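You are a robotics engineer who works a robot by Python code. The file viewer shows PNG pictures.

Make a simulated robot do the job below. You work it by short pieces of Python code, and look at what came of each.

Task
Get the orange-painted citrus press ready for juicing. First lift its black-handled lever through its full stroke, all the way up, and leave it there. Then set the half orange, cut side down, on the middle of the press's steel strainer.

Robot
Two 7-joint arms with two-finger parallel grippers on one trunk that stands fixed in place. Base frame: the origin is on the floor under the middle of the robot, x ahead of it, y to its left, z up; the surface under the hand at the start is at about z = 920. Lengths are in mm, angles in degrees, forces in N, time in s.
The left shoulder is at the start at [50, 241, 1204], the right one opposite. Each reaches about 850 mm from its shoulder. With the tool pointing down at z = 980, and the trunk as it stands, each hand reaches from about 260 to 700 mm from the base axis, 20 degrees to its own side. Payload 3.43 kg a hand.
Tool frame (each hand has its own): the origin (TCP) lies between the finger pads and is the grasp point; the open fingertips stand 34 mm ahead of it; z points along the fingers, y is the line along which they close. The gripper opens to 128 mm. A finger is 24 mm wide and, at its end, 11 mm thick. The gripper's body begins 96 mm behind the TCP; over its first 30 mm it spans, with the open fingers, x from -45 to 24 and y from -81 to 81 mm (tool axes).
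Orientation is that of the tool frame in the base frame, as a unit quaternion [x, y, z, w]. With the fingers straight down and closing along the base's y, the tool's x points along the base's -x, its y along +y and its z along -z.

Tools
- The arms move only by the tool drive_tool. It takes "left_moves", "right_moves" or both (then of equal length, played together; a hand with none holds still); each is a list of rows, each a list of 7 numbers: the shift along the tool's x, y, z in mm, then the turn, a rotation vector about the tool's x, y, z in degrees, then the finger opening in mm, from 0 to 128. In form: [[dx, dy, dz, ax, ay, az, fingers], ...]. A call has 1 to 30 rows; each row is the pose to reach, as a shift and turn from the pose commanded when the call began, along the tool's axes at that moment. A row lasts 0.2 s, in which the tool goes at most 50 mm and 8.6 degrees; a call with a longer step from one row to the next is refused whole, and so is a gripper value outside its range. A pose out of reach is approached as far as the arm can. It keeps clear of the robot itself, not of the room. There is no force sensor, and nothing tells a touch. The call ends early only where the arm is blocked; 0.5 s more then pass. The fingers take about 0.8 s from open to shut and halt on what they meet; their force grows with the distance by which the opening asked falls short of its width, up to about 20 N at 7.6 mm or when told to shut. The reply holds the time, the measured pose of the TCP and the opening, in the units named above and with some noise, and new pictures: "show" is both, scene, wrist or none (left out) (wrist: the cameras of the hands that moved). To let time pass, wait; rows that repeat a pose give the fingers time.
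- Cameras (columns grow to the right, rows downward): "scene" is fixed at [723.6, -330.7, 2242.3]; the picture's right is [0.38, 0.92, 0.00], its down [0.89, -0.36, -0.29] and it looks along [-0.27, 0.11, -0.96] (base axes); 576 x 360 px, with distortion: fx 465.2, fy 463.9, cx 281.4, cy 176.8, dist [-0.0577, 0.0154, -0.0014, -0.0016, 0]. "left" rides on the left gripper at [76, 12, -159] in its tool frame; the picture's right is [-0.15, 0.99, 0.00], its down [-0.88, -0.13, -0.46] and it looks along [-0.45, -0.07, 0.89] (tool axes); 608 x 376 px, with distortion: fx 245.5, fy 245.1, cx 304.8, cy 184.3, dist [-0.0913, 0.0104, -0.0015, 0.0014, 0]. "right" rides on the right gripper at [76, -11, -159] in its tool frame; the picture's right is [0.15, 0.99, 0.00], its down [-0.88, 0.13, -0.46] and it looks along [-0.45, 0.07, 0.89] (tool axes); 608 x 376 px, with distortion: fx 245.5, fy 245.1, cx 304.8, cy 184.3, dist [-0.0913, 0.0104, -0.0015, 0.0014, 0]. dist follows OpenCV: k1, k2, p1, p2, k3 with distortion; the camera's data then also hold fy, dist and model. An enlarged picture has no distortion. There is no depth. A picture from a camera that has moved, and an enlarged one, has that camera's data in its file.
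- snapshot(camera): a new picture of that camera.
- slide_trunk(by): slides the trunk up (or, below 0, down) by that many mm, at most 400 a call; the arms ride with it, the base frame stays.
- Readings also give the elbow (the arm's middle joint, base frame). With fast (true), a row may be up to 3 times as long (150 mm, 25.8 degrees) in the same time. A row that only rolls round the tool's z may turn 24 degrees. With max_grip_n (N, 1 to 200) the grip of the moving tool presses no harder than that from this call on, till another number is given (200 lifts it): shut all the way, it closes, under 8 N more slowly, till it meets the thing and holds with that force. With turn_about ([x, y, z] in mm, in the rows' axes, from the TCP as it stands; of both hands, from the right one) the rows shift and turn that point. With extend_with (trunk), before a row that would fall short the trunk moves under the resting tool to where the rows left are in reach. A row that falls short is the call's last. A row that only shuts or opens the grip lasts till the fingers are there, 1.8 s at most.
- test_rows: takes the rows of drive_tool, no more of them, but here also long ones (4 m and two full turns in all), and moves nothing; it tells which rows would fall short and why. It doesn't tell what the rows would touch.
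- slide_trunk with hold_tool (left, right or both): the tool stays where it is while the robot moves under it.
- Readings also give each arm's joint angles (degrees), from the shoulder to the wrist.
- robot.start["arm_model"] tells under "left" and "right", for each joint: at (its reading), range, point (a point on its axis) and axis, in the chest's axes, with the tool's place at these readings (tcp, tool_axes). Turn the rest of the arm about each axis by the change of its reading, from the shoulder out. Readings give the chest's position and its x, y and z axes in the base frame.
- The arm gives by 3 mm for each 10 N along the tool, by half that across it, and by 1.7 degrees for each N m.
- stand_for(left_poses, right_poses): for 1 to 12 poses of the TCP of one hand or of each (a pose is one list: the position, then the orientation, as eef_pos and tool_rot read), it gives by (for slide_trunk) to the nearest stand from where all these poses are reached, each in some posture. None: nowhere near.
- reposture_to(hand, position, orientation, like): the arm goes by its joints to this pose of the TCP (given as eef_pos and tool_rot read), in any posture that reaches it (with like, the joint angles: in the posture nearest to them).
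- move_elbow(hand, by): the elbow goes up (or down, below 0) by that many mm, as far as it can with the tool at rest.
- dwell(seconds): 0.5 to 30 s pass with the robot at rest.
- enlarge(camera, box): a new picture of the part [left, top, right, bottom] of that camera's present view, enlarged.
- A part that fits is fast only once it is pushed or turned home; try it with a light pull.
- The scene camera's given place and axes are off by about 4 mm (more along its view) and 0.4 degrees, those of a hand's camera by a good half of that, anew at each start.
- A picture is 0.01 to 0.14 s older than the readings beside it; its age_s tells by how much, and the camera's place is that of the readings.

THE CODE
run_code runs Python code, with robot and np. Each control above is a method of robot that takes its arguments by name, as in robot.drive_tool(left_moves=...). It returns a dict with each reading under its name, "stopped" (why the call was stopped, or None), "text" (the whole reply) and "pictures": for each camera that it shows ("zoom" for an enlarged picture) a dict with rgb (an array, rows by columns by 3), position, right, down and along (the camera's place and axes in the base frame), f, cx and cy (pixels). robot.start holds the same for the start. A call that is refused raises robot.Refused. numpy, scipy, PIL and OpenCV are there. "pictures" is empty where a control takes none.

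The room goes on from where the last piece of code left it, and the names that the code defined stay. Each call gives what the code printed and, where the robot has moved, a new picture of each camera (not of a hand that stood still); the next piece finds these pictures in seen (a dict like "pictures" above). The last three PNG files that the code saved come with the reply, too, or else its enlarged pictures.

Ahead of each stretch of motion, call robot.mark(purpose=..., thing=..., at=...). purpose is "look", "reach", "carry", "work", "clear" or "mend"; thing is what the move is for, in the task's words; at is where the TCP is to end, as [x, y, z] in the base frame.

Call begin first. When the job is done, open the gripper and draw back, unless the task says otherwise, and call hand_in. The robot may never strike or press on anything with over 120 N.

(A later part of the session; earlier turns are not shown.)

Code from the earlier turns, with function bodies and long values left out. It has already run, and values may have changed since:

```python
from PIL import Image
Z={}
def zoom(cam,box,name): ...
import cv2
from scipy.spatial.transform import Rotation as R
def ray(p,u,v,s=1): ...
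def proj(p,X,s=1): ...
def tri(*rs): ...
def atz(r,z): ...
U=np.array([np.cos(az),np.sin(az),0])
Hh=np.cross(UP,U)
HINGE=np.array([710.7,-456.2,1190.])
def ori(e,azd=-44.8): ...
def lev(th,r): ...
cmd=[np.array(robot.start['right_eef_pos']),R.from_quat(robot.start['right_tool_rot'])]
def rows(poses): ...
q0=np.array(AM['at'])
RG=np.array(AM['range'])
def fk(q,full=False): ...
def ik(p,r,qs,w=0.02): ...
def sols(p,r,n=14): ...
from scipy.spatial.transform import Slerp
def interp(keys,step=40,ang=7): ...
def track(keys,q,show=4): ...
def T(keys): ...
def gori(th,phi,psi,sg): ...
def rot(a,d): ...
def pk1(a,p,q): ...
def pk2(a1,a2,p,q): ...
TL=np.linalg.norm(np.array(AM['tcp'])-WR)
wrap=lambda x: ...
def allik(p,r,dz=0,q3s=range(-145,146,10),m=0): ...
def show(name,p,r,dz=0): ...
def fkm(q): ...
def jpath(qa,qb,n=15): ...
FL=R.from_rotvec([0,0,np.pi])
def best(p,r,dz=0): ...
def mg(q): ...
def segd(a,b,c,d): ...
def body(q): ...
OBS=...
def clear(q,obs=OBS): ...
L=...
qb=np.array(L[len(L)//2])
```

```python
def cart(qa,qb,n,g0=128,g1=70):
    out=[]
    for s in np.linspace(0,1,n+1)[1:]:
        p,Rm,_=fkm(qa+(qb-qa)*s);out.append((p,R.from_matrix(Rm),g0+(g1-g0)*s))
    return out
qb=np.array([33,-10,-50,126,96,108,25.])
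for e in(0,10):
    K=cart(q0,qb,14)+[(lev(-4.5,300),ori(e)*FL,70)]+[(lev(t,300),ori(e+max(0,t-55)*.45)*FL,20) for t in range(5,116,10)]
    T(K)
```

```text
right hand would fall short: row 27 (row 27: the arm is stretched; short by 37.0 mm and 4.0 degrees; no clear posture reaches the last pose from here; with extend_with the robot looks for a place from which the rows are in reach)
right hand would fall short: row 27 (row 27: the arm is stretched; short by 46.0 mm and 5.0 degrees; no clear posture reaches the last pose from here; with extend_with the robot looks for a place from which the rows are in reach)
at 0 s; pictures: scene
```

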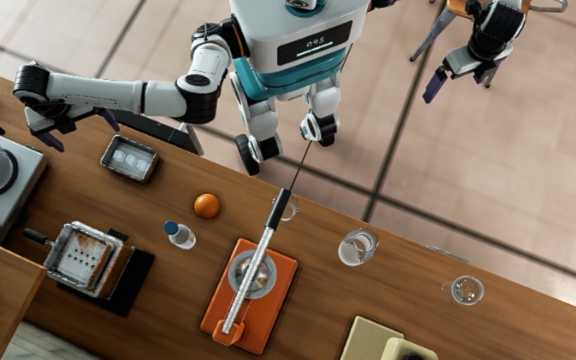

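```python
e0=0;rG=ori(e0)*FL;pPre=lev(-4.5,300)-rG.apply([0,0,105])+[0,0,12]
print(pPre,np.degrees((cmd[1].inv()*rG).magnitude()))
sl=Slerp([0,1],R.concatenate([cmd[1],rG]))
def appr(c1,c2,n=21,pw=1.0):
    out=[]
    for s in np.linspace(0,1,n+1)[1:]:
        p=(1-s)**3*cmd[0]+3*s*(1-s)**2*np.array(c1)+3*s*s*(1-s)*np.array(c2)+s**3*pPre
        out.append((p,sl(s**pw),128-58*s))
    return out
arc=[(lev(-4.5,300),rG,70)]+[(lev(t,300),ori(e0+max(0,t-55)*.45)*FL,20) for t in range(15,100,20)]
for c1,c2 in(([230,-580,1290],[340,-400,1330]),([230,-560,1270],[340,-350,1280]),([200,-600,1330],[340,-440,1380])):
    A=appr(c1,c2);print(c1,c2);T(A+arc)
    for p,r,g in A[1::2]:
        L=[q for q in allik(p,r,0,range(-100,100,10)) if q[5]>0 and q[4]>0 and q[1]<60]
        C=[clear(q) for q in L]
        print('  ',p.round(),'wr',(p-r.apply([0,0,TL])).round(),'j3',[int(q[2]) for q in L],{k:min(c[k][0] for c in C) for k in OBS} if C else None)
```

```text
[ 423.98 -171.47 1178.46] 148.6582480657879
[230, -580, 1290] [340, -400, 1330]
every row is in reach
   [ 189. -592. 1248.] wr [ 202. -551. 1480.] j3 [50, 60, 70, 80, 90] {'bottle': 216, 'glass': 289, 'lever': 171, 'edge': 288, 'carafe': 364}
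   [ 209. -574. 1262.] wr [ 228. -492. 1483.] j3 [40, 50, 60, 70, 80, 90] {'bottle': 187, 'glass': 236, 'lever': 121, 'edge': 272, 'carafe': 317}
   [ 232. -547. 1273.] wr [ 248. -427. 1476.] j3 [40, 50, 60, 70] {'bottle': 214, 'glass': 214, 'lever': 86, 'edge': 277, 'carafe': 265}
   [ 256. -514. 1281.] wr [ 262. -360. 1459.] j3 [30, 40] {'bottle': 194, 'glass': 166, 'lever': 52, 'edge': 245, 'carafe': 225}
   [ 282. -475. 1284.] wr [ 271. -293. 1434.] j3 [20] {'bottle': 175, 'glass': 131, 'lever': 54, 'edge': 202, 'carafe': 198}
   [ 308. -430. 1281.] wr [ 274. -229. 1401.] j3 [] None
   [ 334. -380. 1273.] wr [ 273. -170. 1361.] j3 [-10] {'bottle': 168, 'glass': 81, 'lever': 100, 'edge': 104, 'carafe': 217}
   [ 361. -325. 1256.] wr [ 269. -115. 1315.] j3 [] None
   [ 387. -266. 1232.] wr [ 264.  -67. 1263.] j3 [] None
   [ 412. -204. 1199.] wr [ 259.  -24. 1208.] j3 [] None
[230, -560, 1270] [340, -350, 1280]
right hand would fall short: row 15, 16, 17, 18, 19, 20, 21, 22 (row 15: the arm would meet the robot's body; short by 29.0 mm and 7.0 degrees; another posture of the arm reaches the last pose; with extend_with the robot looks for a place from which the rows are in reach)
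   [ 189. -586. 1242.] wr [ 202. -545. 1475.] j3 [50, 60, 70, 80, 90] {'bottle': 213, 'glass': 282, 'lever': 163, 'edge': 284, 'carafe': 357}
   [ 209. -562. 1250.] wr [ 228. -480. 1471.] j3 [40, 50, 60, 70, 80, 90] {'bottle': 185, 'glass': 221, 'lever': 107, 'edge': 267, 'carafe': 302}
   [ 232. -530. 1256.] wr [ 248. -410. 1458.] j3 [40, 50, 60] {'bottle': 199, 'glass': 199, 'lever': 73, 'edge': 270, 'carafe': 247}
   [ 256. -492. 1259.] wr [ 262. -338. 1437.] j3 [30] {'bottle': 172, 'glass': 155, 'lever': 56, 'edge': 230, 'carafe': 206}
   [ 282. -449. 1258.] wr [ 271. -268. 1409.] j3 [] None
   [ 308. -403. 1254.] wr [ 274. -202. 1374.] j3 [0] {'bottle': 148, 'glass': 96, 'lever': 99, 'edge': 128, 'carafe': 206}
   [ 334. -353. 1246.] wr [ 273. -143. 1334.] j3 [] None
   [ 361. -302. 1233.] wr [ 269.  -92. 1291.] j3 [] None
   [ 387. -249. 1215.] wr [ 264.  -50. 1247.] j3 [-40] {'bottle': 193, 'glass': 141, 'lever': 41, 'edge': 75, 'carafe': 193}
   [ 412. -197. 1192.] wr [ 259.  -18. 1201.] j3 [-50] {'bottle': 224, 'glass': 145, 'lever': 11, 'edge': 59, 'carafe': 155}
[200, -600, 1330] [340, -440, 1380]
every row is in reach
   [ 182. -598. 1259.] wr [ 195. -557. 1491.] j3 [50, 60, 70, 80, 90] {'bottle': 227, 'glass': 302, 'lever': 186, 'edge': 291, 'carafe': 377}
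   [ 198. -585. 1282.] wr [ 216. -503. 1502.] j3 [40, 50, 60, 70, 80, 90] {'bottle': 201, 'glass': 263, 'lever': 144, 'edge': 282, 'carafe': 340}
   [ 219. -563. 1300.] wr [ 235. -443. 1502.] j3 [40, 50, 60, 70, 80, 90] {'bottle': 240, 'glass': 246, 'lever': 115, 'edge': 287, 'carafe': 293}
   [ 243. -534. 1312.] wr [ 249. -380. 1490.] j3 [30, 40, 50] {'bottle': 231, 'glass': 198, 'lever': 73, 'edge': 268, 'carafe': 253}
   [ 270. -497. 1317.] wr [ 259. -316. 1468.] j3 [20, 30] {'bottle': 212, 'glass': 154, 'lever': 46, 'edge': 232, 'carafe': 214}
   [ 298. -453. 1315.] wr [ 265. -253. 1435.] j3 [10] {'bottle': 196, 'glass': 119, 'lever': 54, 'edge': 187, 'carafe': 197}
   [ 327. -402. 1304.] wr [ 267. -192. 1392.] j3 [0] {'bottle': 186, 'glass': 115, 'lever': 106, 'edge': 153, 'carafe': 198}
   [ 357. -344. 1282.] wr [ 265. -134. 1341.] j3 [-20] {'bottle': 178, 'glass': 78, 'lever': 111, 'edge': 88, 'carafe': 228}
   [ 385. -280. 1250.] wr [ 262.  -81. 1281.] j3 [-30] {'bottle': 186, 'glass': 162, 'lever': 82, 'edge': 116, 'carafe': 223}
   [ 412. -209. 1206.] wr [ 259.  -30. 1215.] j3 [] None
at 0 s; pictures: scene
```

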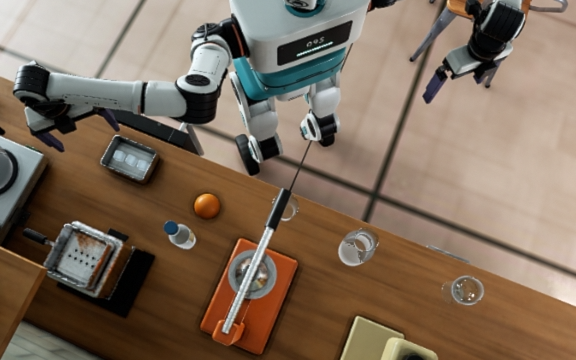

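```python
pPre=lev(-4.5,378)+[0,0,58]
L=[q for q in allik(pPre,rG,0,range(-100,60,2),m=3) if q[5]>0 and q[4]>0]
for q in L:print(q.round(),fkm(q)[2][3].round())
qb=max(L,key=mg)
def mk(n=21,pull=25):
    A=[]
    for i,(p,r,g) in enumerate(cart(q0,qb,n,128,76)):
        s=(i+1)/n
        A.append((p+(1-s)*(cmd[0]-fkm(q0)[0])+np.array([-pull,0,-pull*.8])*np.sin(np.pi*s)**2,r,g))
    return A
A=mk()
def steps(P):
    Q=[(cmd[0],cmd[1],0)]+P
    return max(np.linalg.norm(a[0]-b[0]) for a,b in zip(Q,Q[1:])),max(np.degrees((a[1].inv()*b[1]).magnitude()) for a,b in zip(Q,Q[1:]))
print(steps(A));T(A+arc)
for p,r,g in A:
    L=[q for q in allik(p,r,0,range(-100,100,5)) if q[5]>0 and q[4]>0 and q[1]<60]
    C=[clear(q) for q in L]
    print('  ',p.round(),'wr',(p-r.apply([0,0,TL])).round(),'j3',int(L[0][2]),int(L[-1][2]),{k:min(c[k] for c in C) for k in ('lever','edge','glass')} if C else None)
```

```text
[ 39.  -5. -48. 126. 102. 112.  25.] [ 255. -198.  974.]
[ 36.  -8. -46. 126. 100. 107.  25.] [ 240. -183.  965.]
[ 32. -12. -44. 126.  98. 103.  24.] [ 224. -166.  958.]
[ 29. -15. -42. 126.  95.  97.  23.] [ 206. -146.  953.]
[ 25. -20. -40. 126.  92.  91.  23.] [ 185. -124.  950.]
(np.float64(43.80486654376899), np.float64(8.814936206436757))
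every row is in reach
   [ 164. -603. 1245.] wr [ 177. -583. 1480.] j3 50 95 {'lever': (200, 'fore'), 'edge': (288, 'upper'), 'glass': (307, 'upper')}
   [ 160. -602. 1259.] wr [ 186. -561. 1490.] j3 45 95 {'lever': (185, 'fore'), 'edge': (284, 'upper'), 'glass': (293, 'upper')}
   [ 158. -598. 1273.] wr [ 197. -536. 1497.] j3 40 95 {'lever': (169, 'fore'), 'edge': (278, 'upper'), 'glass': (277, 'fore')}
   [ 159. -593. 1287.] wr [ 209. -510. 1502.] j3 35 95 {'lever': (151, 'fore'), 'edge': (271, 'upper'), 'glass': (259, 'fore')}
   [ 164. -586. 1300.] wr [ 224. -481. 1503.] j3 30 95 {'lever': (131, 'fore'), 'edge': (262, 'upper'), 'glass': (240, 'fore')}
   [ 171. -577. 1313.] wr [ 239. -451. 1500.] j3 25 95 {'lever': (107, 'fore'), 'edge': (251, 'upper'), 'glass': (221, 'fore')}
   [ 183. -566. 1324.] wr [ 256. -420. 1494.] j3 20 70 {'lever': (84, 'fore'), 'edge': (238, 'upper'), 'glass': (197, 'fore')}
   [ 197. -553. 1334.] wr [ 272. -387. 1485.] j3 15 55 {'lever': (63, 'fore'), 'edge': (224, 'upper'), 'glass': (174, 'fore')}
   [ 216. -537. 1342.] wr [ 289. -354. 1472.] j3 10 40 {'lever': (46, 'fore'), 'edge': (208, 'upper'), 'glass': (148, 'fore')}
   [ 237. -519. 1348.] wr [ 305. -320. 1456.] j3 5 30 {'lever': (39, 'fore'), 'edge': (190, 'fore'), 'glass': (124, 'fore')}
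   [ 261. -499. 1351.] wr [ 319. -287. 1437.] j3 0 25 {'lever': (44, 'fore'), 'edge': (166, 'fore'), 'glass': (102, 'fore')}
   [ 287. -476. 1352.] wr [ 331. -254. 1417.] j3 -5 15 {'lever': (51, 'fore'), 'edge': (143, 'fore'), 'glass': (85, 'fore')}
   [ 313. -452. 1349.] wr [ 341. -222. 1395.] j3 -10 10 {'lever': (57, 'fore'), 'edge': (121, 'fore'), 'glass': (74, 'fore')}
   [ 340. -424. 1344.] wr [ 347. -190. 1371.] j3 -15 0 {'lever': (60, 'fore'), 'edge': (100, 'fore'), 'glass': (69, 'fore')}
   [ 366. -395. 1334.] wr [ 350. -160. 1347.] j3 -20 -5 {'lever': (61, 'fore'), 'edge': (83, 'fore'), 'glass': (66, 'fore')}
   [ 389. -364. 1322.] wr [ 349. -132. 1323.] j3 -25 -10 {'lever': (65, 'fore'), 'edge': (69, 'fore'), 'glass': (69, 'fore')}
   [ 410. -332. 1306.] wr [ 343. -106. 1300.] j3 -30 -15 {'lever': (75, 'fore'), 'edge': (58, 'fore'), 'glass': (72, 'fore')}
   [ 426. -298. 1288.] wr [ 333.  -82. 1277.] j3 -35 -25 {'lever': (81, 'palm'), 'edge': (51, 'fore'), 'glass': (76, 'fore')}
   [ 438. -263. 1266.] wr [ 318.  -60. 1255.] j3 -40 -30 {'lever': (74, 'palm'), 'edge': (43, 'fore'), 'glass': (82, 'fore')}
   [ 444. -227. 1243.] wr [ 299.  -41. 1236.] j3 -40 -35 {'lever': (54, 'f2'), 'edge': (55, 'fore'), 'glass': (119, 'fore')}
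   [ 443. -191. 1218.] wr [ 276.  -24. 1218.] j3 -45 -40 {'lever': (44, 'f1'), 'edge': (65, 'fore'), 'glass': (140, 'fore')}
at 0 s; pictures: scene
```

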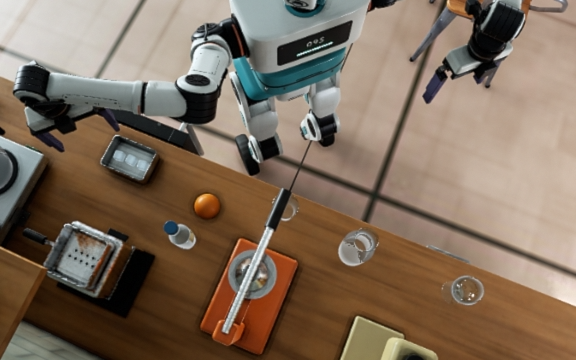

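```python
def go(P,show='none',**kw):
    global last
    last=robot.drive_tool(right_moves=rows(P),show=show,**kw)
    cmd[0],cmd[1]=np.array(P[-1][0],float),P[-1][1]
    rep(last);return last
def rep(o):
    p=np.array(o['right_eef_pos']);r=R.from_quat(o['right_tool_rot'])
    print('t',o['time_s'],'stopped',o['stopped'],'pos',p,'err(tool)',cmd[1].inv().apply(p-cmd[0]),'rot err',(cmd[1].inv()*r).as_rotvec(degrees=True),'grip',o['right_grip_width'],'q',o['right_joint angles'],'elb',o['right_elbow'],'chest',o['chest position'])
    if 'short' in o['text']:print(o['text'])
A=mk(23);print(steps(A))
if 'every row' in T(A):
    robot.mark(purpose='reach',thing='black-handled lever',at=[float(x) for x in pPre])
    go(A)
```

```text
(np.float64(40.03014765052608), np.float64(8.048524903577778))
every row is in reach
t 5.6 stopped None pos [ 438.9 -193.5 1220.5] err(tool) [ 2.13  5.07 -1.08] rot err [ 0.01 -0.03  0.07] grip 76.2 q [30.1, -14.2, -42.7, 127.0, 95.5, 99.2, 22.3] elb [210.7, -150.7, 954.7] chest [0.6, -0.5, 1204.1]
at 6 s; pictures: scene, right
```

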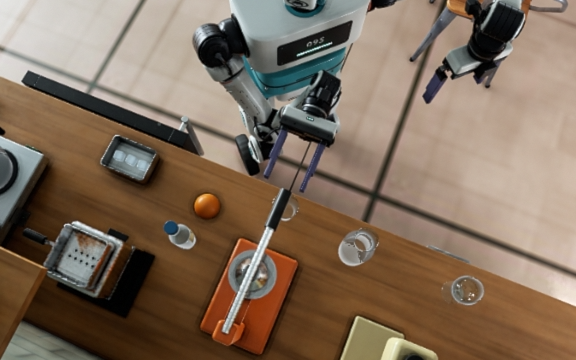

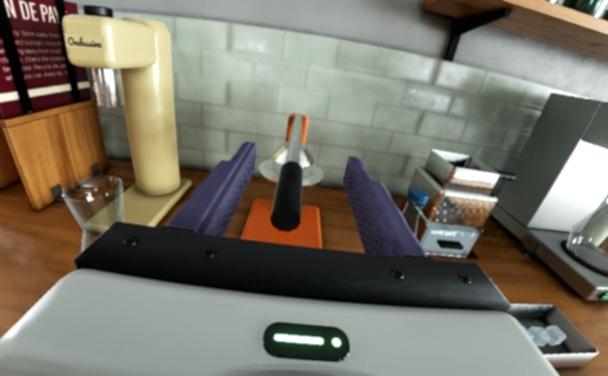

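```python
zoom('right',[235,100,345,240],'r2')
o=robot.snapshot(camera='right');print(o['text'])
for X in([461.2,-208.4,1162.9],[533,-279.6,1171],HINGE):print(proj(Z['r2'],X,2))
zoom('scene',[240,110,360,240],'s6')
p=np.array(last['right_eef_pos']);print([proj(Z['s6'],p+rG.apply([0,s*38,34]),2) for s in(1,-1)])
```

```text
r2 {'position': array([ 333.5,  -73.7, 1295.9]), 'right': array([-0.7 , -0.7 ,  0.15]), 'down': array([-0.41,  0.23, -0.88]), 'along': array([ 0.58, -0.67, -0.45]), 'f': 650.4, 'cx': 344.5, 'cy': 227.5, 'age_s': 0.024, 'rgb': (378, 608, 3)}
taken
[609.6  646.92]
[636.22 371.71]
[664.83  81.99]
s6 {'position': array([ 723.6, -330.7, 2242.3]), 'right': array([0.38, 0.92, 0.  ]), 'down': array([ 0.89, -0.36, -0.29]), 'along': array([-0.27,  0.11, -0.96]), 'f': 1274.6, 'cx': 236.6, 'cy': 183.9, 'age_s': 0.08, 'rgb': (358, 576, 3)}
[array([403.24, 389.07]), array([572.21, 456.34])]
at 6 s; pictures: r2.png, s6.png
```

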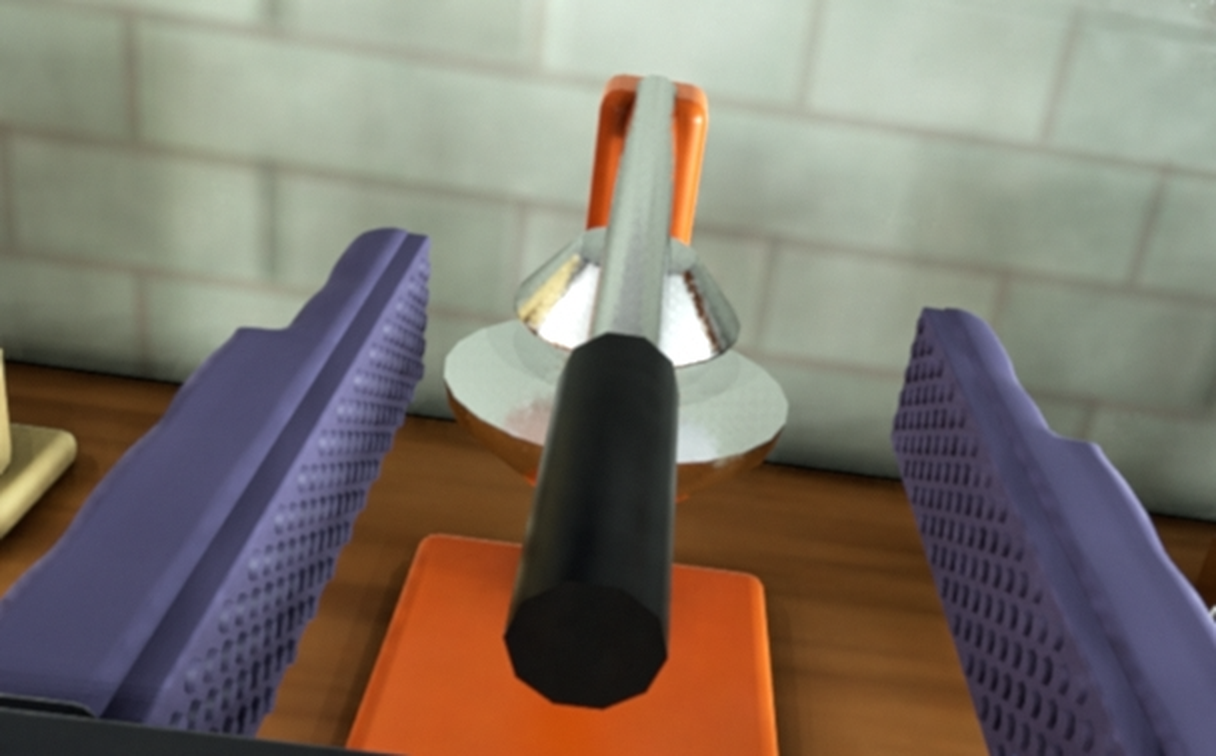

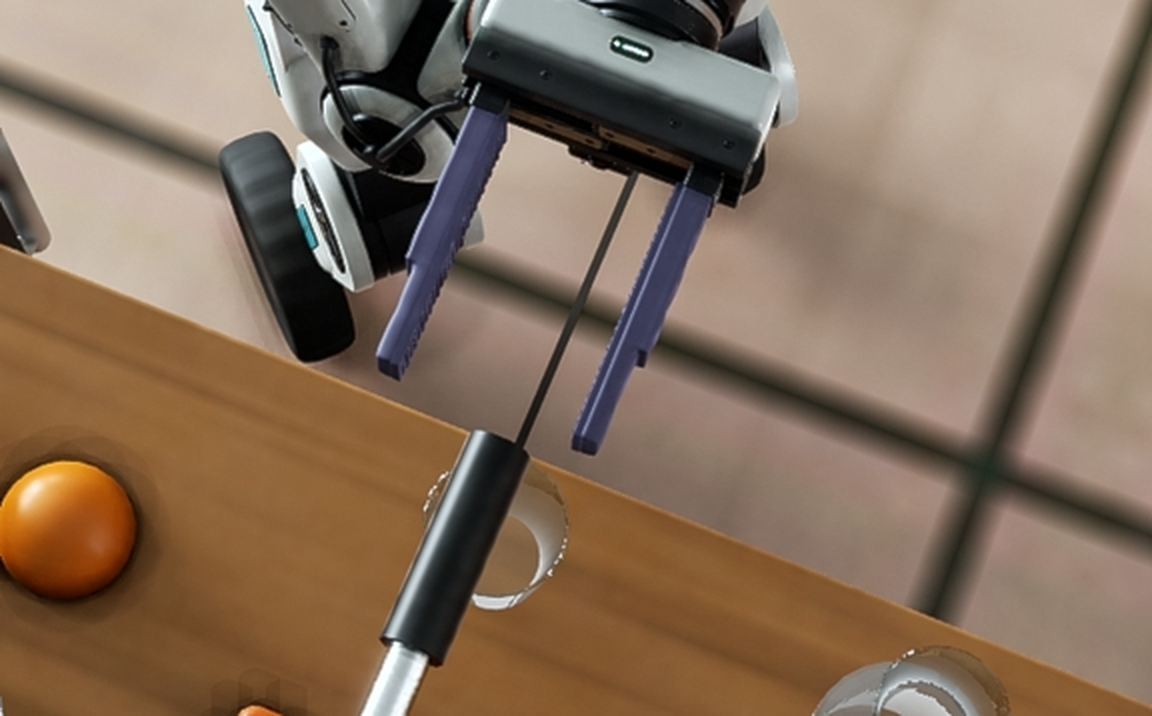

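```python
for xx in(6,8,12):print(xx,[proj(Z['r2'],p+rG.apply([xx,s*38.1,34]),2) for s in(-1,1)])
def uhz(X):d=X-HINGE;return np.array([d@U,d@Hh,X[2]])
X,e=tri(ray(Z['s2'],634,95,2),ray(Z['l1'],319,84,2),ray(Z['r2'],587,645,2));print('end',X,uhz(X),e)
X,e=tri(ray(Z['s2'],634,95,2),ray(Z['r2'],587,645,2));print('end',X,uhz(X),e)
X,e=tri(ray(Z['l1'],319,84,2),ray(Z['r2'],587,645,2));print('end',X,uhz(X),e)
X,e=tri(ray(Z['s1'],355,510,2),ray(Z['r2'],657,76,2));print('root top',X,uhz(X),e)
X,e=tri(ray(Z['s1'],355,510,2),ray(Z['l1'],141,684,2),ray(Z['r2'],657,76,2));print('root top',X,uhz(X),e)
X,e=tri(ray(Z['s4'],576,350,2),ray(Z['r2'],616,388,2));print('strainer',X,uhz(X),e)
X,e=tri(ray(Z['s4'],560,333,2),ray(Z['r2'],637,245,2));print('cup top',X,uhz(X),e)
X,e=tri(ray(Z['s4'],566,349,2),ray(Z['r2'],627,318,2));print('cup bottom',X,uhz(X),e)
X,e=tri(ray(Z['s1'],312,412,2),ray(Z['r2'],700,92,2));print('col corner',X,uhz(X),e)
```

```text
6 [array([449.16, 258.05]), array([930.01, 324.96])]
8 [array([449.96, 245.74]), array([932.9 , 313.25])]
12 [array([451.59, 220.78]), array([938.77, 289.51])]
end [ 461.9  -207.01 1163.31] [-352.13    1.51 1163.31] [2.8, 0.4, 2.4]
end [ 461.69 -207.03 1163.48] [-352.26    1.34 1163.48] [2.6, 2.6]
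end [ 461.02 -202.65 1165.75] [-355.83    3.98 1165.75] [0.0, 0.0]
root top [ 711.18 -454.97 1192.21] [  -0.53    1.22 1192.21] [2.2, 2.2]
root top [ 711.87 -454.78 1192.26] [  -0.16    1.83 1192.26] [2.9, 1.3, 1.6]
strainer [ 611.12 -356.07 1116.85] [-141.21    0.89 1116.85] [3.0, 3.0]
cup top [ 611.26 -356.93 1166.66] [-140.51    0.37 1166.66] [2.9, 2.9]
cup bottom [ 612.35 -357.72 1141.23] [-139.18    0.58 1141.23] [2.8, 2.8]
col corner [ 686.38 -456.24 1191.93] [ -17.23  -17.16 1191.93] [3.1, 3.1]
at 6 s; pictures: none, as the robot has not moved
```

```python
def ath(r,h):
    o,d=r;return o+d*(h-(o-HINGE)@Hh)/(d@Hh)
print('end',uhz(ath(ray(Z['l1'],319,84,2),1.3)))
for a,b in(((208,320),(299,320)),((170,470),(250,470)),((135,600),(205,600)),((119,675),(170,675))):
    A_=uhz(ath(ray(Z['l1'],*a,2),1.3));B_=uhz(ath(ray(Z['l1'],*b,2),1.3));print(A_,B_,(A_+B_)/2)
# rod width in the right view gives range
for v,(a,b) in((330,(593,660)),(240,(606,668)),(170,(620,671)),(85,(638,675))):
    print(v,uhz(ath(ray(Z['r2'],(a+b)/2,v,2),3.0)),b-a)
```

```text
end [-351.01    1.3  1162.55]
[-250.48    1.3  1184.61] [-209.17    1.3  1154.23] [-229.82    1.3  1169.42]
[-164.03    1.3  1190.02] [-115.59    1.3  1162.07] [-139.81    1.3  1176.05]
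[ -79.23    1.3  1196.09] [ -25.56    1.3  1170.81] [ -52.4     1.3  1183.45]
[ -21.55    1.3  1198.56] [  22.83    1.3  1179.95] [   0.64    1.3  1189.25]
330 [-142.7     3.   1138.18] 67
240 [ -54.91    3.   1140.4 ] 62
170 [   8.49    3.   1150.95] 51
85 [  34.71    3.   1181.38] 37
at 6 s; pictures: none, as the robot has not moved
```

```python
HINGE=np.array([711.6,-455.3,1186.]);RG_=308;TH0=-3.8
pG=lev(TH0,RG_);print(pG)
A=interp([(cmd[0],cmd[1],76),(pG,rG,62)],step=25)
arc=[(lev(t,RG_),ori(max(0,t-50)*.4)*FL,20) for t in range(5,106,10)]
T(A+arc)
robot.mark(purpose='reach',thing='black-handled lever',at=[float(x) for x in pG])
go(A)
zoom('right',[200,90,420,250],'r3');zoom('scene',[240,150,340,250],'s7')
```

```text
[ 493.53 -238.75 1165.59]
every row is in reach
t 6.9 stopped None pos [ 492.5 -241.8 1164.9] err(tool) [-0.69  2.89  1.42] rot err [-0.2  -0.03  0.07] grip 61.8 q [24.8, -4.2, -33.6, 123.2, 106.1, 91.3, 35.1] elb [193.8, -208.6, 930.8] chest [0.5, -0.4, 1204.3]
r3 {'position': array([ 388.6, -120.7, 1242.3]), 'right': array([-0.7 , -0.7 ,  0.14]), 'down': array([-0.41,  0.23, -0.88]), 'along': array([ 0.58, -0.68, -0.45]), 'f': 561.4, 'cx': 291.9, 'cy': 222.6, 'age_s': 0.056, 'rgb': (378, 608, 3)}
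s7 {'position': array([ 723.6, -330.7, 2242.3]), 'right': array([0.38, 0.92, 0.  ]), 'down': array([ 0.89, -0.36, -0.29]), 'along': array([-0.27,  0.11, -0.96]), 'f': 1657.7, 'cx': 257.0, 'cy': 95.7, 'age_s': 0.078, 'rgb': (358, 576, 3)}
at 7 s; pictures: scene, right, r3.png, s7.png
```

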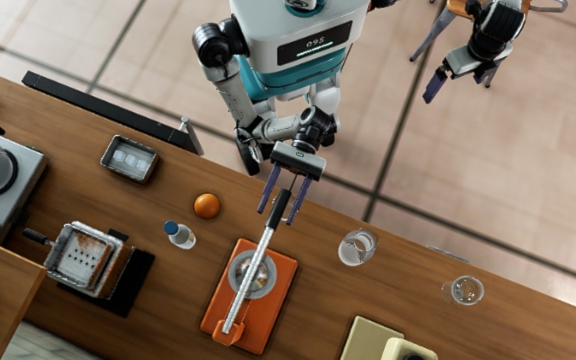

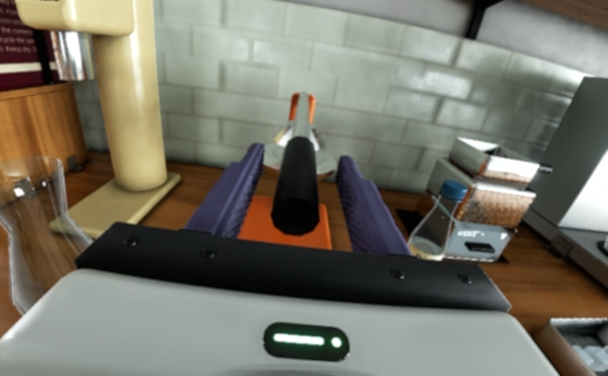

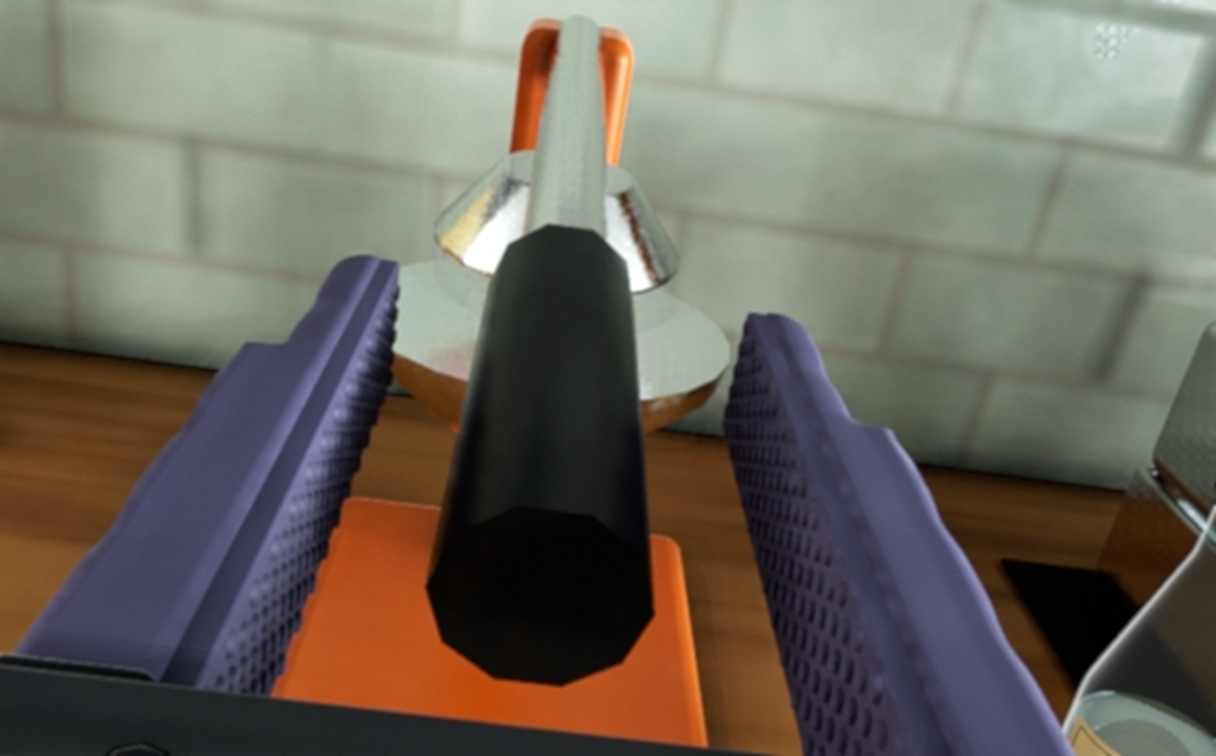

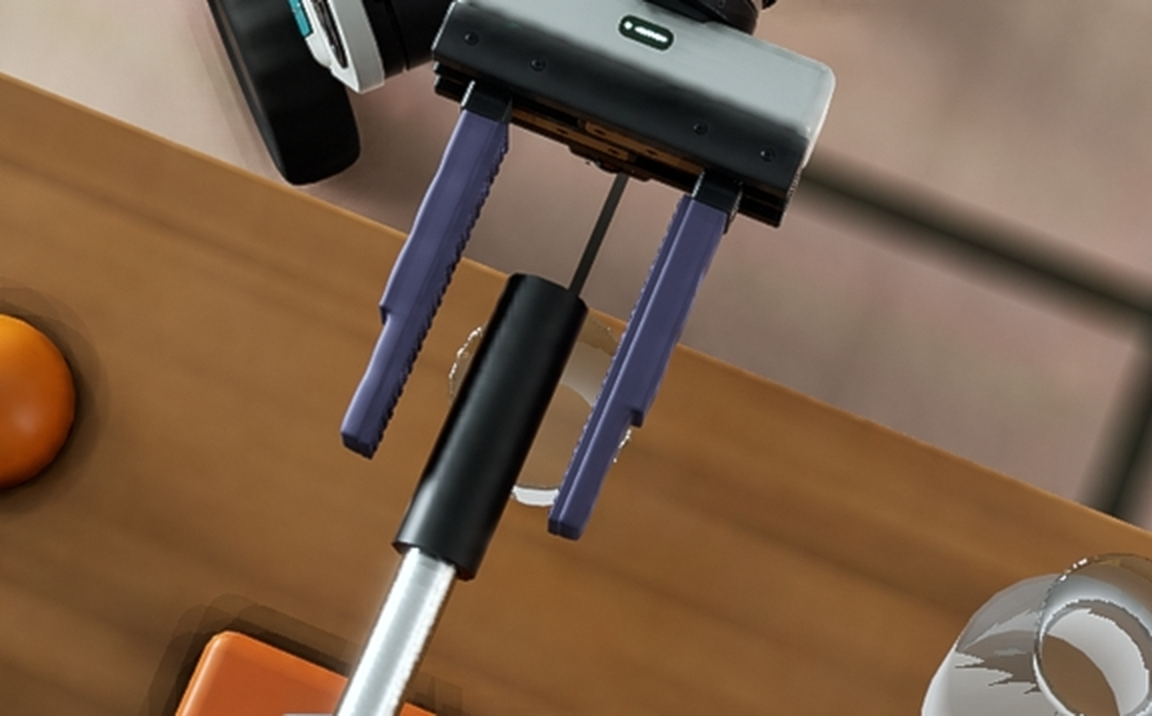

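```python
X,e=tri(ray(Z['s2'],634,95,2),ray(Z['r3'],540,596,2));print('end',uhz(X),e)
OFF=Hh*2.5
robot.mark(purpose='reach',thing='black-handled lever',at=[float(x) for x in pG])
go([(pG+OFF,rG,45),(pG+OFF,rG,0)],max_grip_n=16)
if 24<last['right_grip_width']<33:
    ths=[-2,2,7,12.5,18,23.5,29,34,38,40]
    P=[(lev(t,RG_)+OFF,rG,0) for t in ths]
    robot.mark(purpose='work',thing='black-handled lever',at=[float(x) for x in P[-1][0]])
    go(P)
    zoom('right',[200,70,420,250],'r4');zoom('scene',[190,190,330,350],'s8')
```

```text
end [-351.93    0.47 1164.29] [2.9, 2.9]
t 8.4 stopped None pos [ 494.1 -238.9 1166.4] err(tool) [0.81 2.21 0.51] rot err [-0.25  0.01  0.18] grip 29.8 q [25.0, -4.5, -33.6, 122.7, 106.0, 91.2, 35.3] elb [194.3, -207.3, 930.6] chest [-1.9, -0.3, 1204.2]
t 10.8 stopped None pos [ 541.5 -286.2 1387.9] err(tool) [ 3.92  2.37 -3.91] rot err [-0.46 -0.14  0.12] grip 29.8 q [65.0, -12.9, -12.9, 107.2, 118.5, 92.4, 9.5] elb [331.4, -167.0, 1095.9] chest [-1.4, 0.0, 1203.5]
r4 {'position': array([ 437.3, -164.9, 1465.6]), 'right': array([-0.7 , -0.7 ,  0.14]), 'down': array([-0.41,  0.23, -0.88]), 'along': array([ 0.58, -0.67, -0.45]), 'f': 497.0, 'cx': 293.2, 'cy': 240.4, 'age_s': 0.054, 'rgb': (378, 608, 3)}
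s8 {'position': array([ 723.6, -330.7, 2242.3]), 'right': array([0.38, 0.92, 0.  ]), 'down': array([ 0.89, -0.36, -0.29]), 'along': array([-0.27,  0.11, -0.96]), 'f': 1026.5, 'cx': 335.3, 'cy': -29.3, 'age_s': 0.11, 'rgb': (358, 576, 3)}
at 11 s; pictures: scene, right, r4.png, s8.png
```

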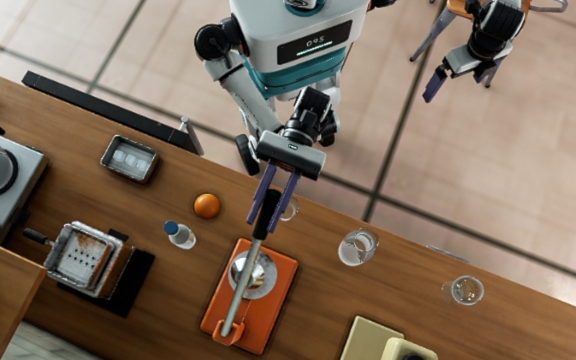

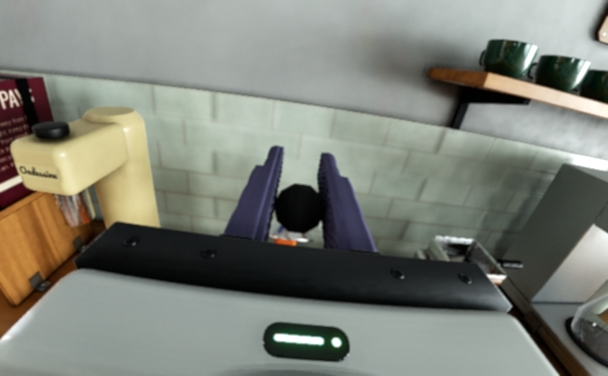

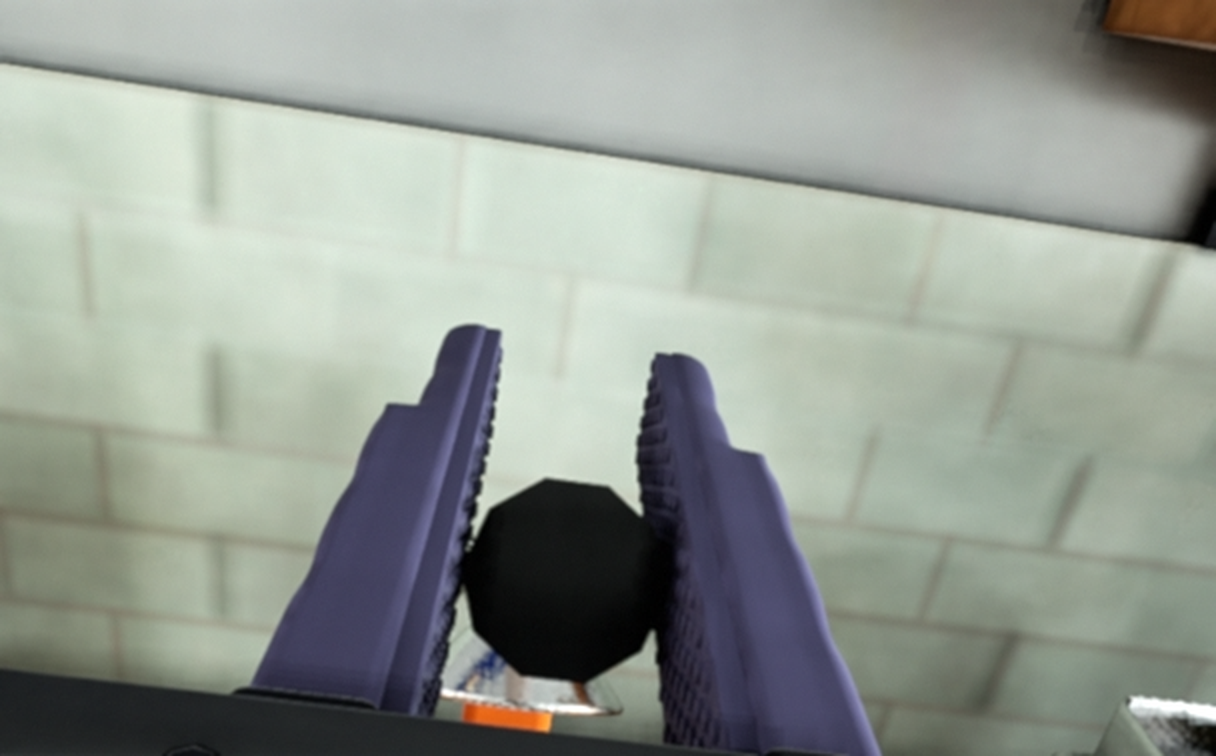

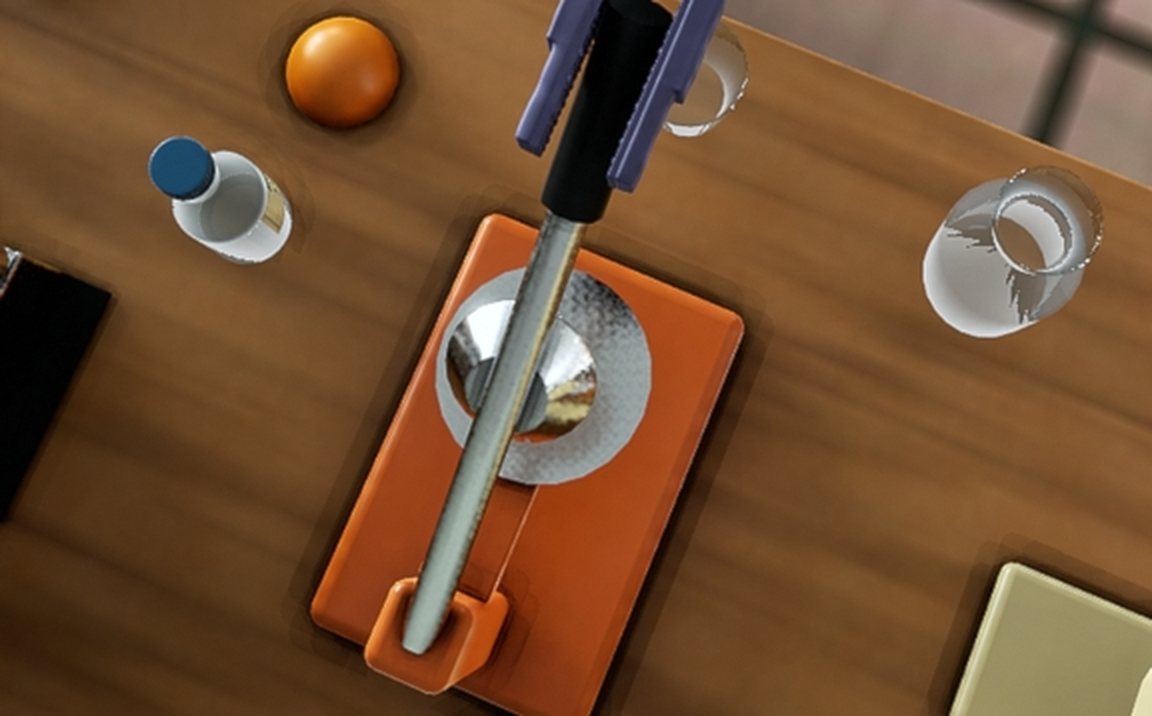

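```python
def tool(X,o=None):
    o=o or last;return R.from_quat(o['right_tool_rot']).inv().apply(X-np.array(o['right_eef_pos']))
def fit_th(pic,uv,r,s=2):
    ts=np.arange(-10,125,.1);E=[np.linalg.norm(proj(pic,lev(t,r),s)-uv) for t in ts];i=int(np.argmin(E));return round(ts[i],1),round(E[i],1)
print('end by wrist',fit_th(Z['r4'],(566,580),353),'inner by scene',fit_th(Z['s8'],(577,205),253),'end by scene',fit_th(Z['s8'],(640,8),353))
X,e=tri(ray(Z['s8'],640,8,2),ray(Z['r4'],566,580,2));d=uhz(X)-[0,0,HINGE[2]];print(d,np.hypot(d[0],d[2]),np.degrees(np.arctan2(d[2],-d[0])),tool(X),e)
print(proj(Z['s8'],[672.3,-543.2,935],2),proj(Z['s8'],[484.8,-358.1,935],2))
```

```text
end by wrist (np.float64(35.9), np.float64(35.6)) inner by scene (np.float64(36.7), np.float64(1.7)) end by scene (np.float64(37.1), np.float64(2.7))
[-283.55    1.32  205.45] 350.1590183883019 35.92578855119653 [  3.44  -0.85 -43.72] [3.3, 3.3]
[314.03 617.58] [489.47 216.22]
at 11 s; pictures: none, as the robot has not moved
```

```python
CZ=-39
def hp(th,r,e):
    ro=ori(e)*FL;return (lev(th,r)-ro.apply([0,0,CZ])+OFF,ro,0)
P=[hp(38,336,1),hp(42.5,331,4),hp(47.5,326,7),hp(52.5,321,10),hp(56.5,318,12),hp(58,317,13)]
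T(P+[hp(66,312,16),hp(74,308,19),hp(82,304,22),hp(90,300,24),hp(98,295,26)])
robot.mark(purpose='work',thing='black-handled lever',at=[float(x) for x in P[-1][0]])
go(P,max_grip_n=13)
def look(n):
    zoom('right',[200,70,420,250],'r'+n);zoom('scene',[180,220,320,360],'s'+n)
    for k in('r'+n,'s'+n):
        im=cv2.cvtColor(np.array(Image.open(k+'.png')),cv2.COLOR_RGB2BGR)
        for t in range(30,115,5):
            uv=proj(Z[k],lev(t,352),2)
            if np.all(np.abs(uv)<3000):
                uv=tuple(int(x) for x in uv);cv2.circle(im,uv,3,(0,255,0),-1);cv2.putText(im,str(t),(uv[0]+8,uv[1]+5),0,.5,(0,255,0),1)
        cv2.imwrite(k+'.png',im)
look('9')
```

```text
every row is in reach
t 12.6 stopped None pos [ 612.8 -357.2 1472.1] err(tool) [10.36  2.51 -7.1 ] rot err [-0.23 -0.03  0.05] grip 30.1 q [73.5, -1.2, -6.8, 90.5, 128.1, 71.4, 16.9] elb [354.4, -233.7, 1135.0] chest [-3.2, 0.3, 1204.4]
r9 {'position': array([ 498.5, -227.7, 1509.2]), 'right': array([-0.72, -0.68,  0.14]), 'down': array([-0.26,  0.08, -0.96]), 'along': array([ 0.64, -0.73, -0.24]), 'f': 497.0, 'cx': 293.2, 'cy': 240.4, 'age_s': 0.044, 'rgb': (378, 608, 3)}
s9 {'position': array([ 723.6, -330.7, 2242.3]), 'right': array([0.38, 0.92, 0.  ]), 'down': array([ 0.89, -0.36, -0.29]), 'along': array([-0.27,  0.11, -0.96]), 'f': 1168.6, 'cx': 367.4, 'cy': -109.1, 'age_s': 0.066, 'rgb': (358, 576, 3)}
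at 13 s; pictures: scene, right, r9.png, s9.png
```

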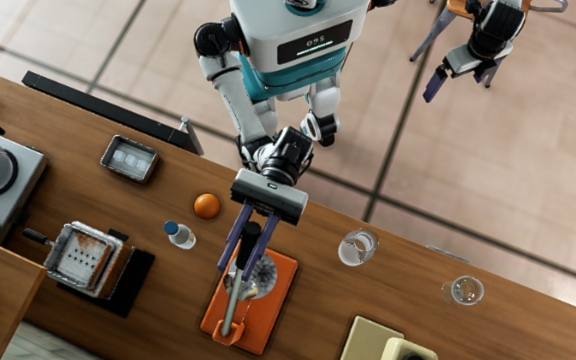

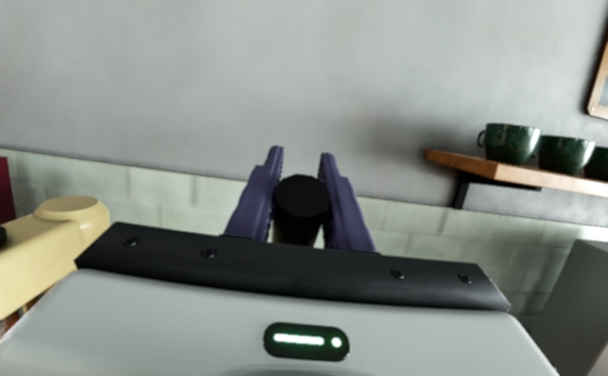

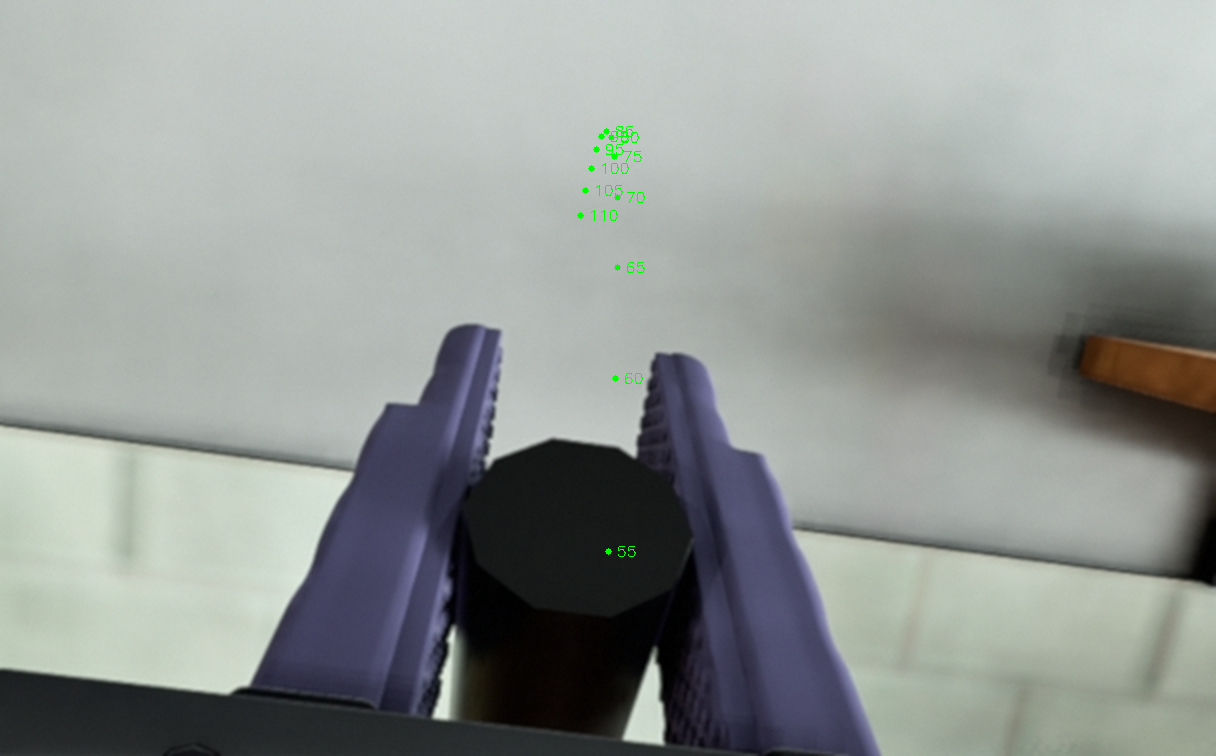

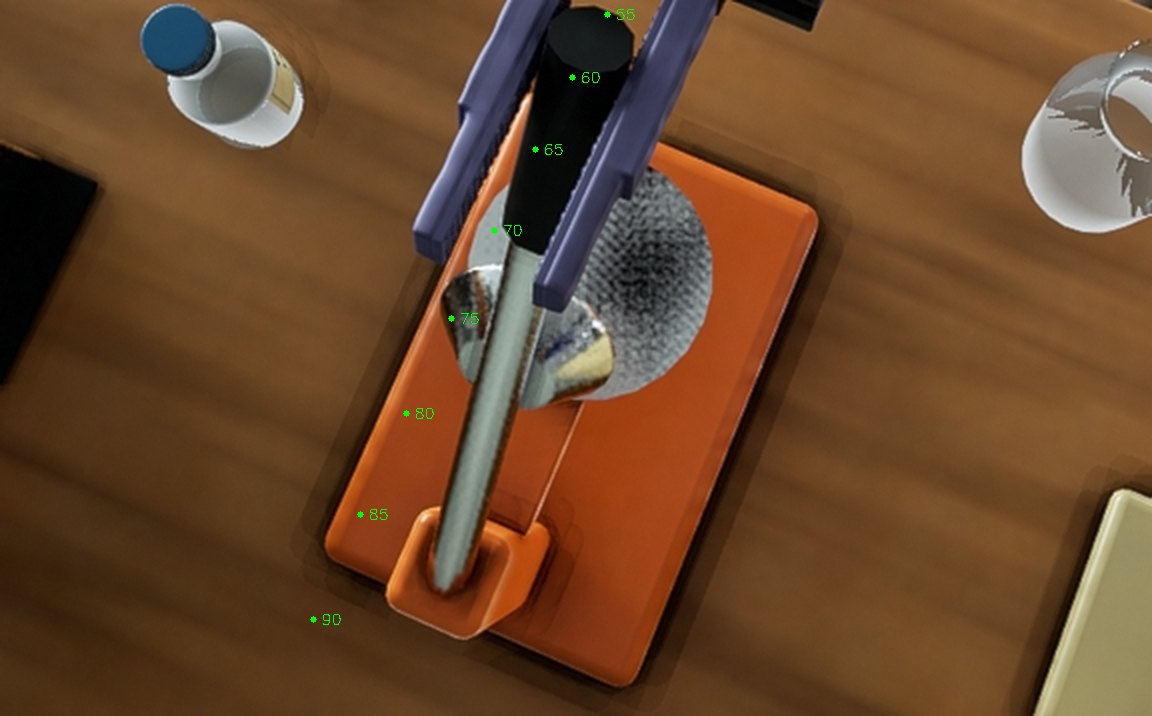

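```python
def cpos():
    p=np.array(last['right_eef_pos'])+R.from_quat(last['right_tool_rot']).apply([0,0,CZ]);d=uhz(p)-[0,0,HINGE[2]]
    print('grip point: th %.1f r %.1f h %.1f'%(np.degrees(np.arctan2(d[2],-d[0])),np.hypot(d[0],d[2]),d[1]))
cpos()
P=[hp(59,326,13.5),hp(62,328,14.5),hp(65,328,15.5),hp(67,328,16)]
robot.mark(purpose='work',thing='black-handled lever',at=[float(x) for x in P[-1][0]])
go(P,max_grip_n=8);cpos();look('10')
```

```text
grip point: th 57.4 r 329.1 h 0.1
t 13.7 stopped None pos [ 645.3 -389.6 1499.2] err(tool) [ 1.24  2.6  -2.42] rot err [ 0.07 -0.22 -0.08] grip 29.8 q [78.8, 2.1, -4.6, 80.1, 129.9, 63.2, 20.0] elb [355.9, -251.0, 1165.0] chest [-0.6, -0.2, 1205.0]
grip point: th 66.6 r 329.7 h -0.1
r10 {'position': array([ 529.5, -260.4, 1530. ]), 'right': array([-0.73, -0.67,  0.14]), 'down': array([-0.23,  0.05, -0.97]), 'along': array([ 0.65, -0.74, -0.19]), 'f': 497.0, 'cx': 293.2, 'cy': 240.4, 'age_s': 0.048, 'rgb': (378, 608, 3)}
s10 {'position': array([ 723.6, -330.7, 2242.3]), 'right': array([0.38, 0.92, 0.  ]), 'down': array([ 0.89, -0.36, -0.29]), 'along': array([-0.27,  0.11, -0.96]), 'f': 1168.6, 'cx': 367.4, 'cy': -109.1, 'age_s': 0.104, 'rgb': (358, 576, 3)}
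at 14 s; pictures: scene, right, r10.png, s10.png
```

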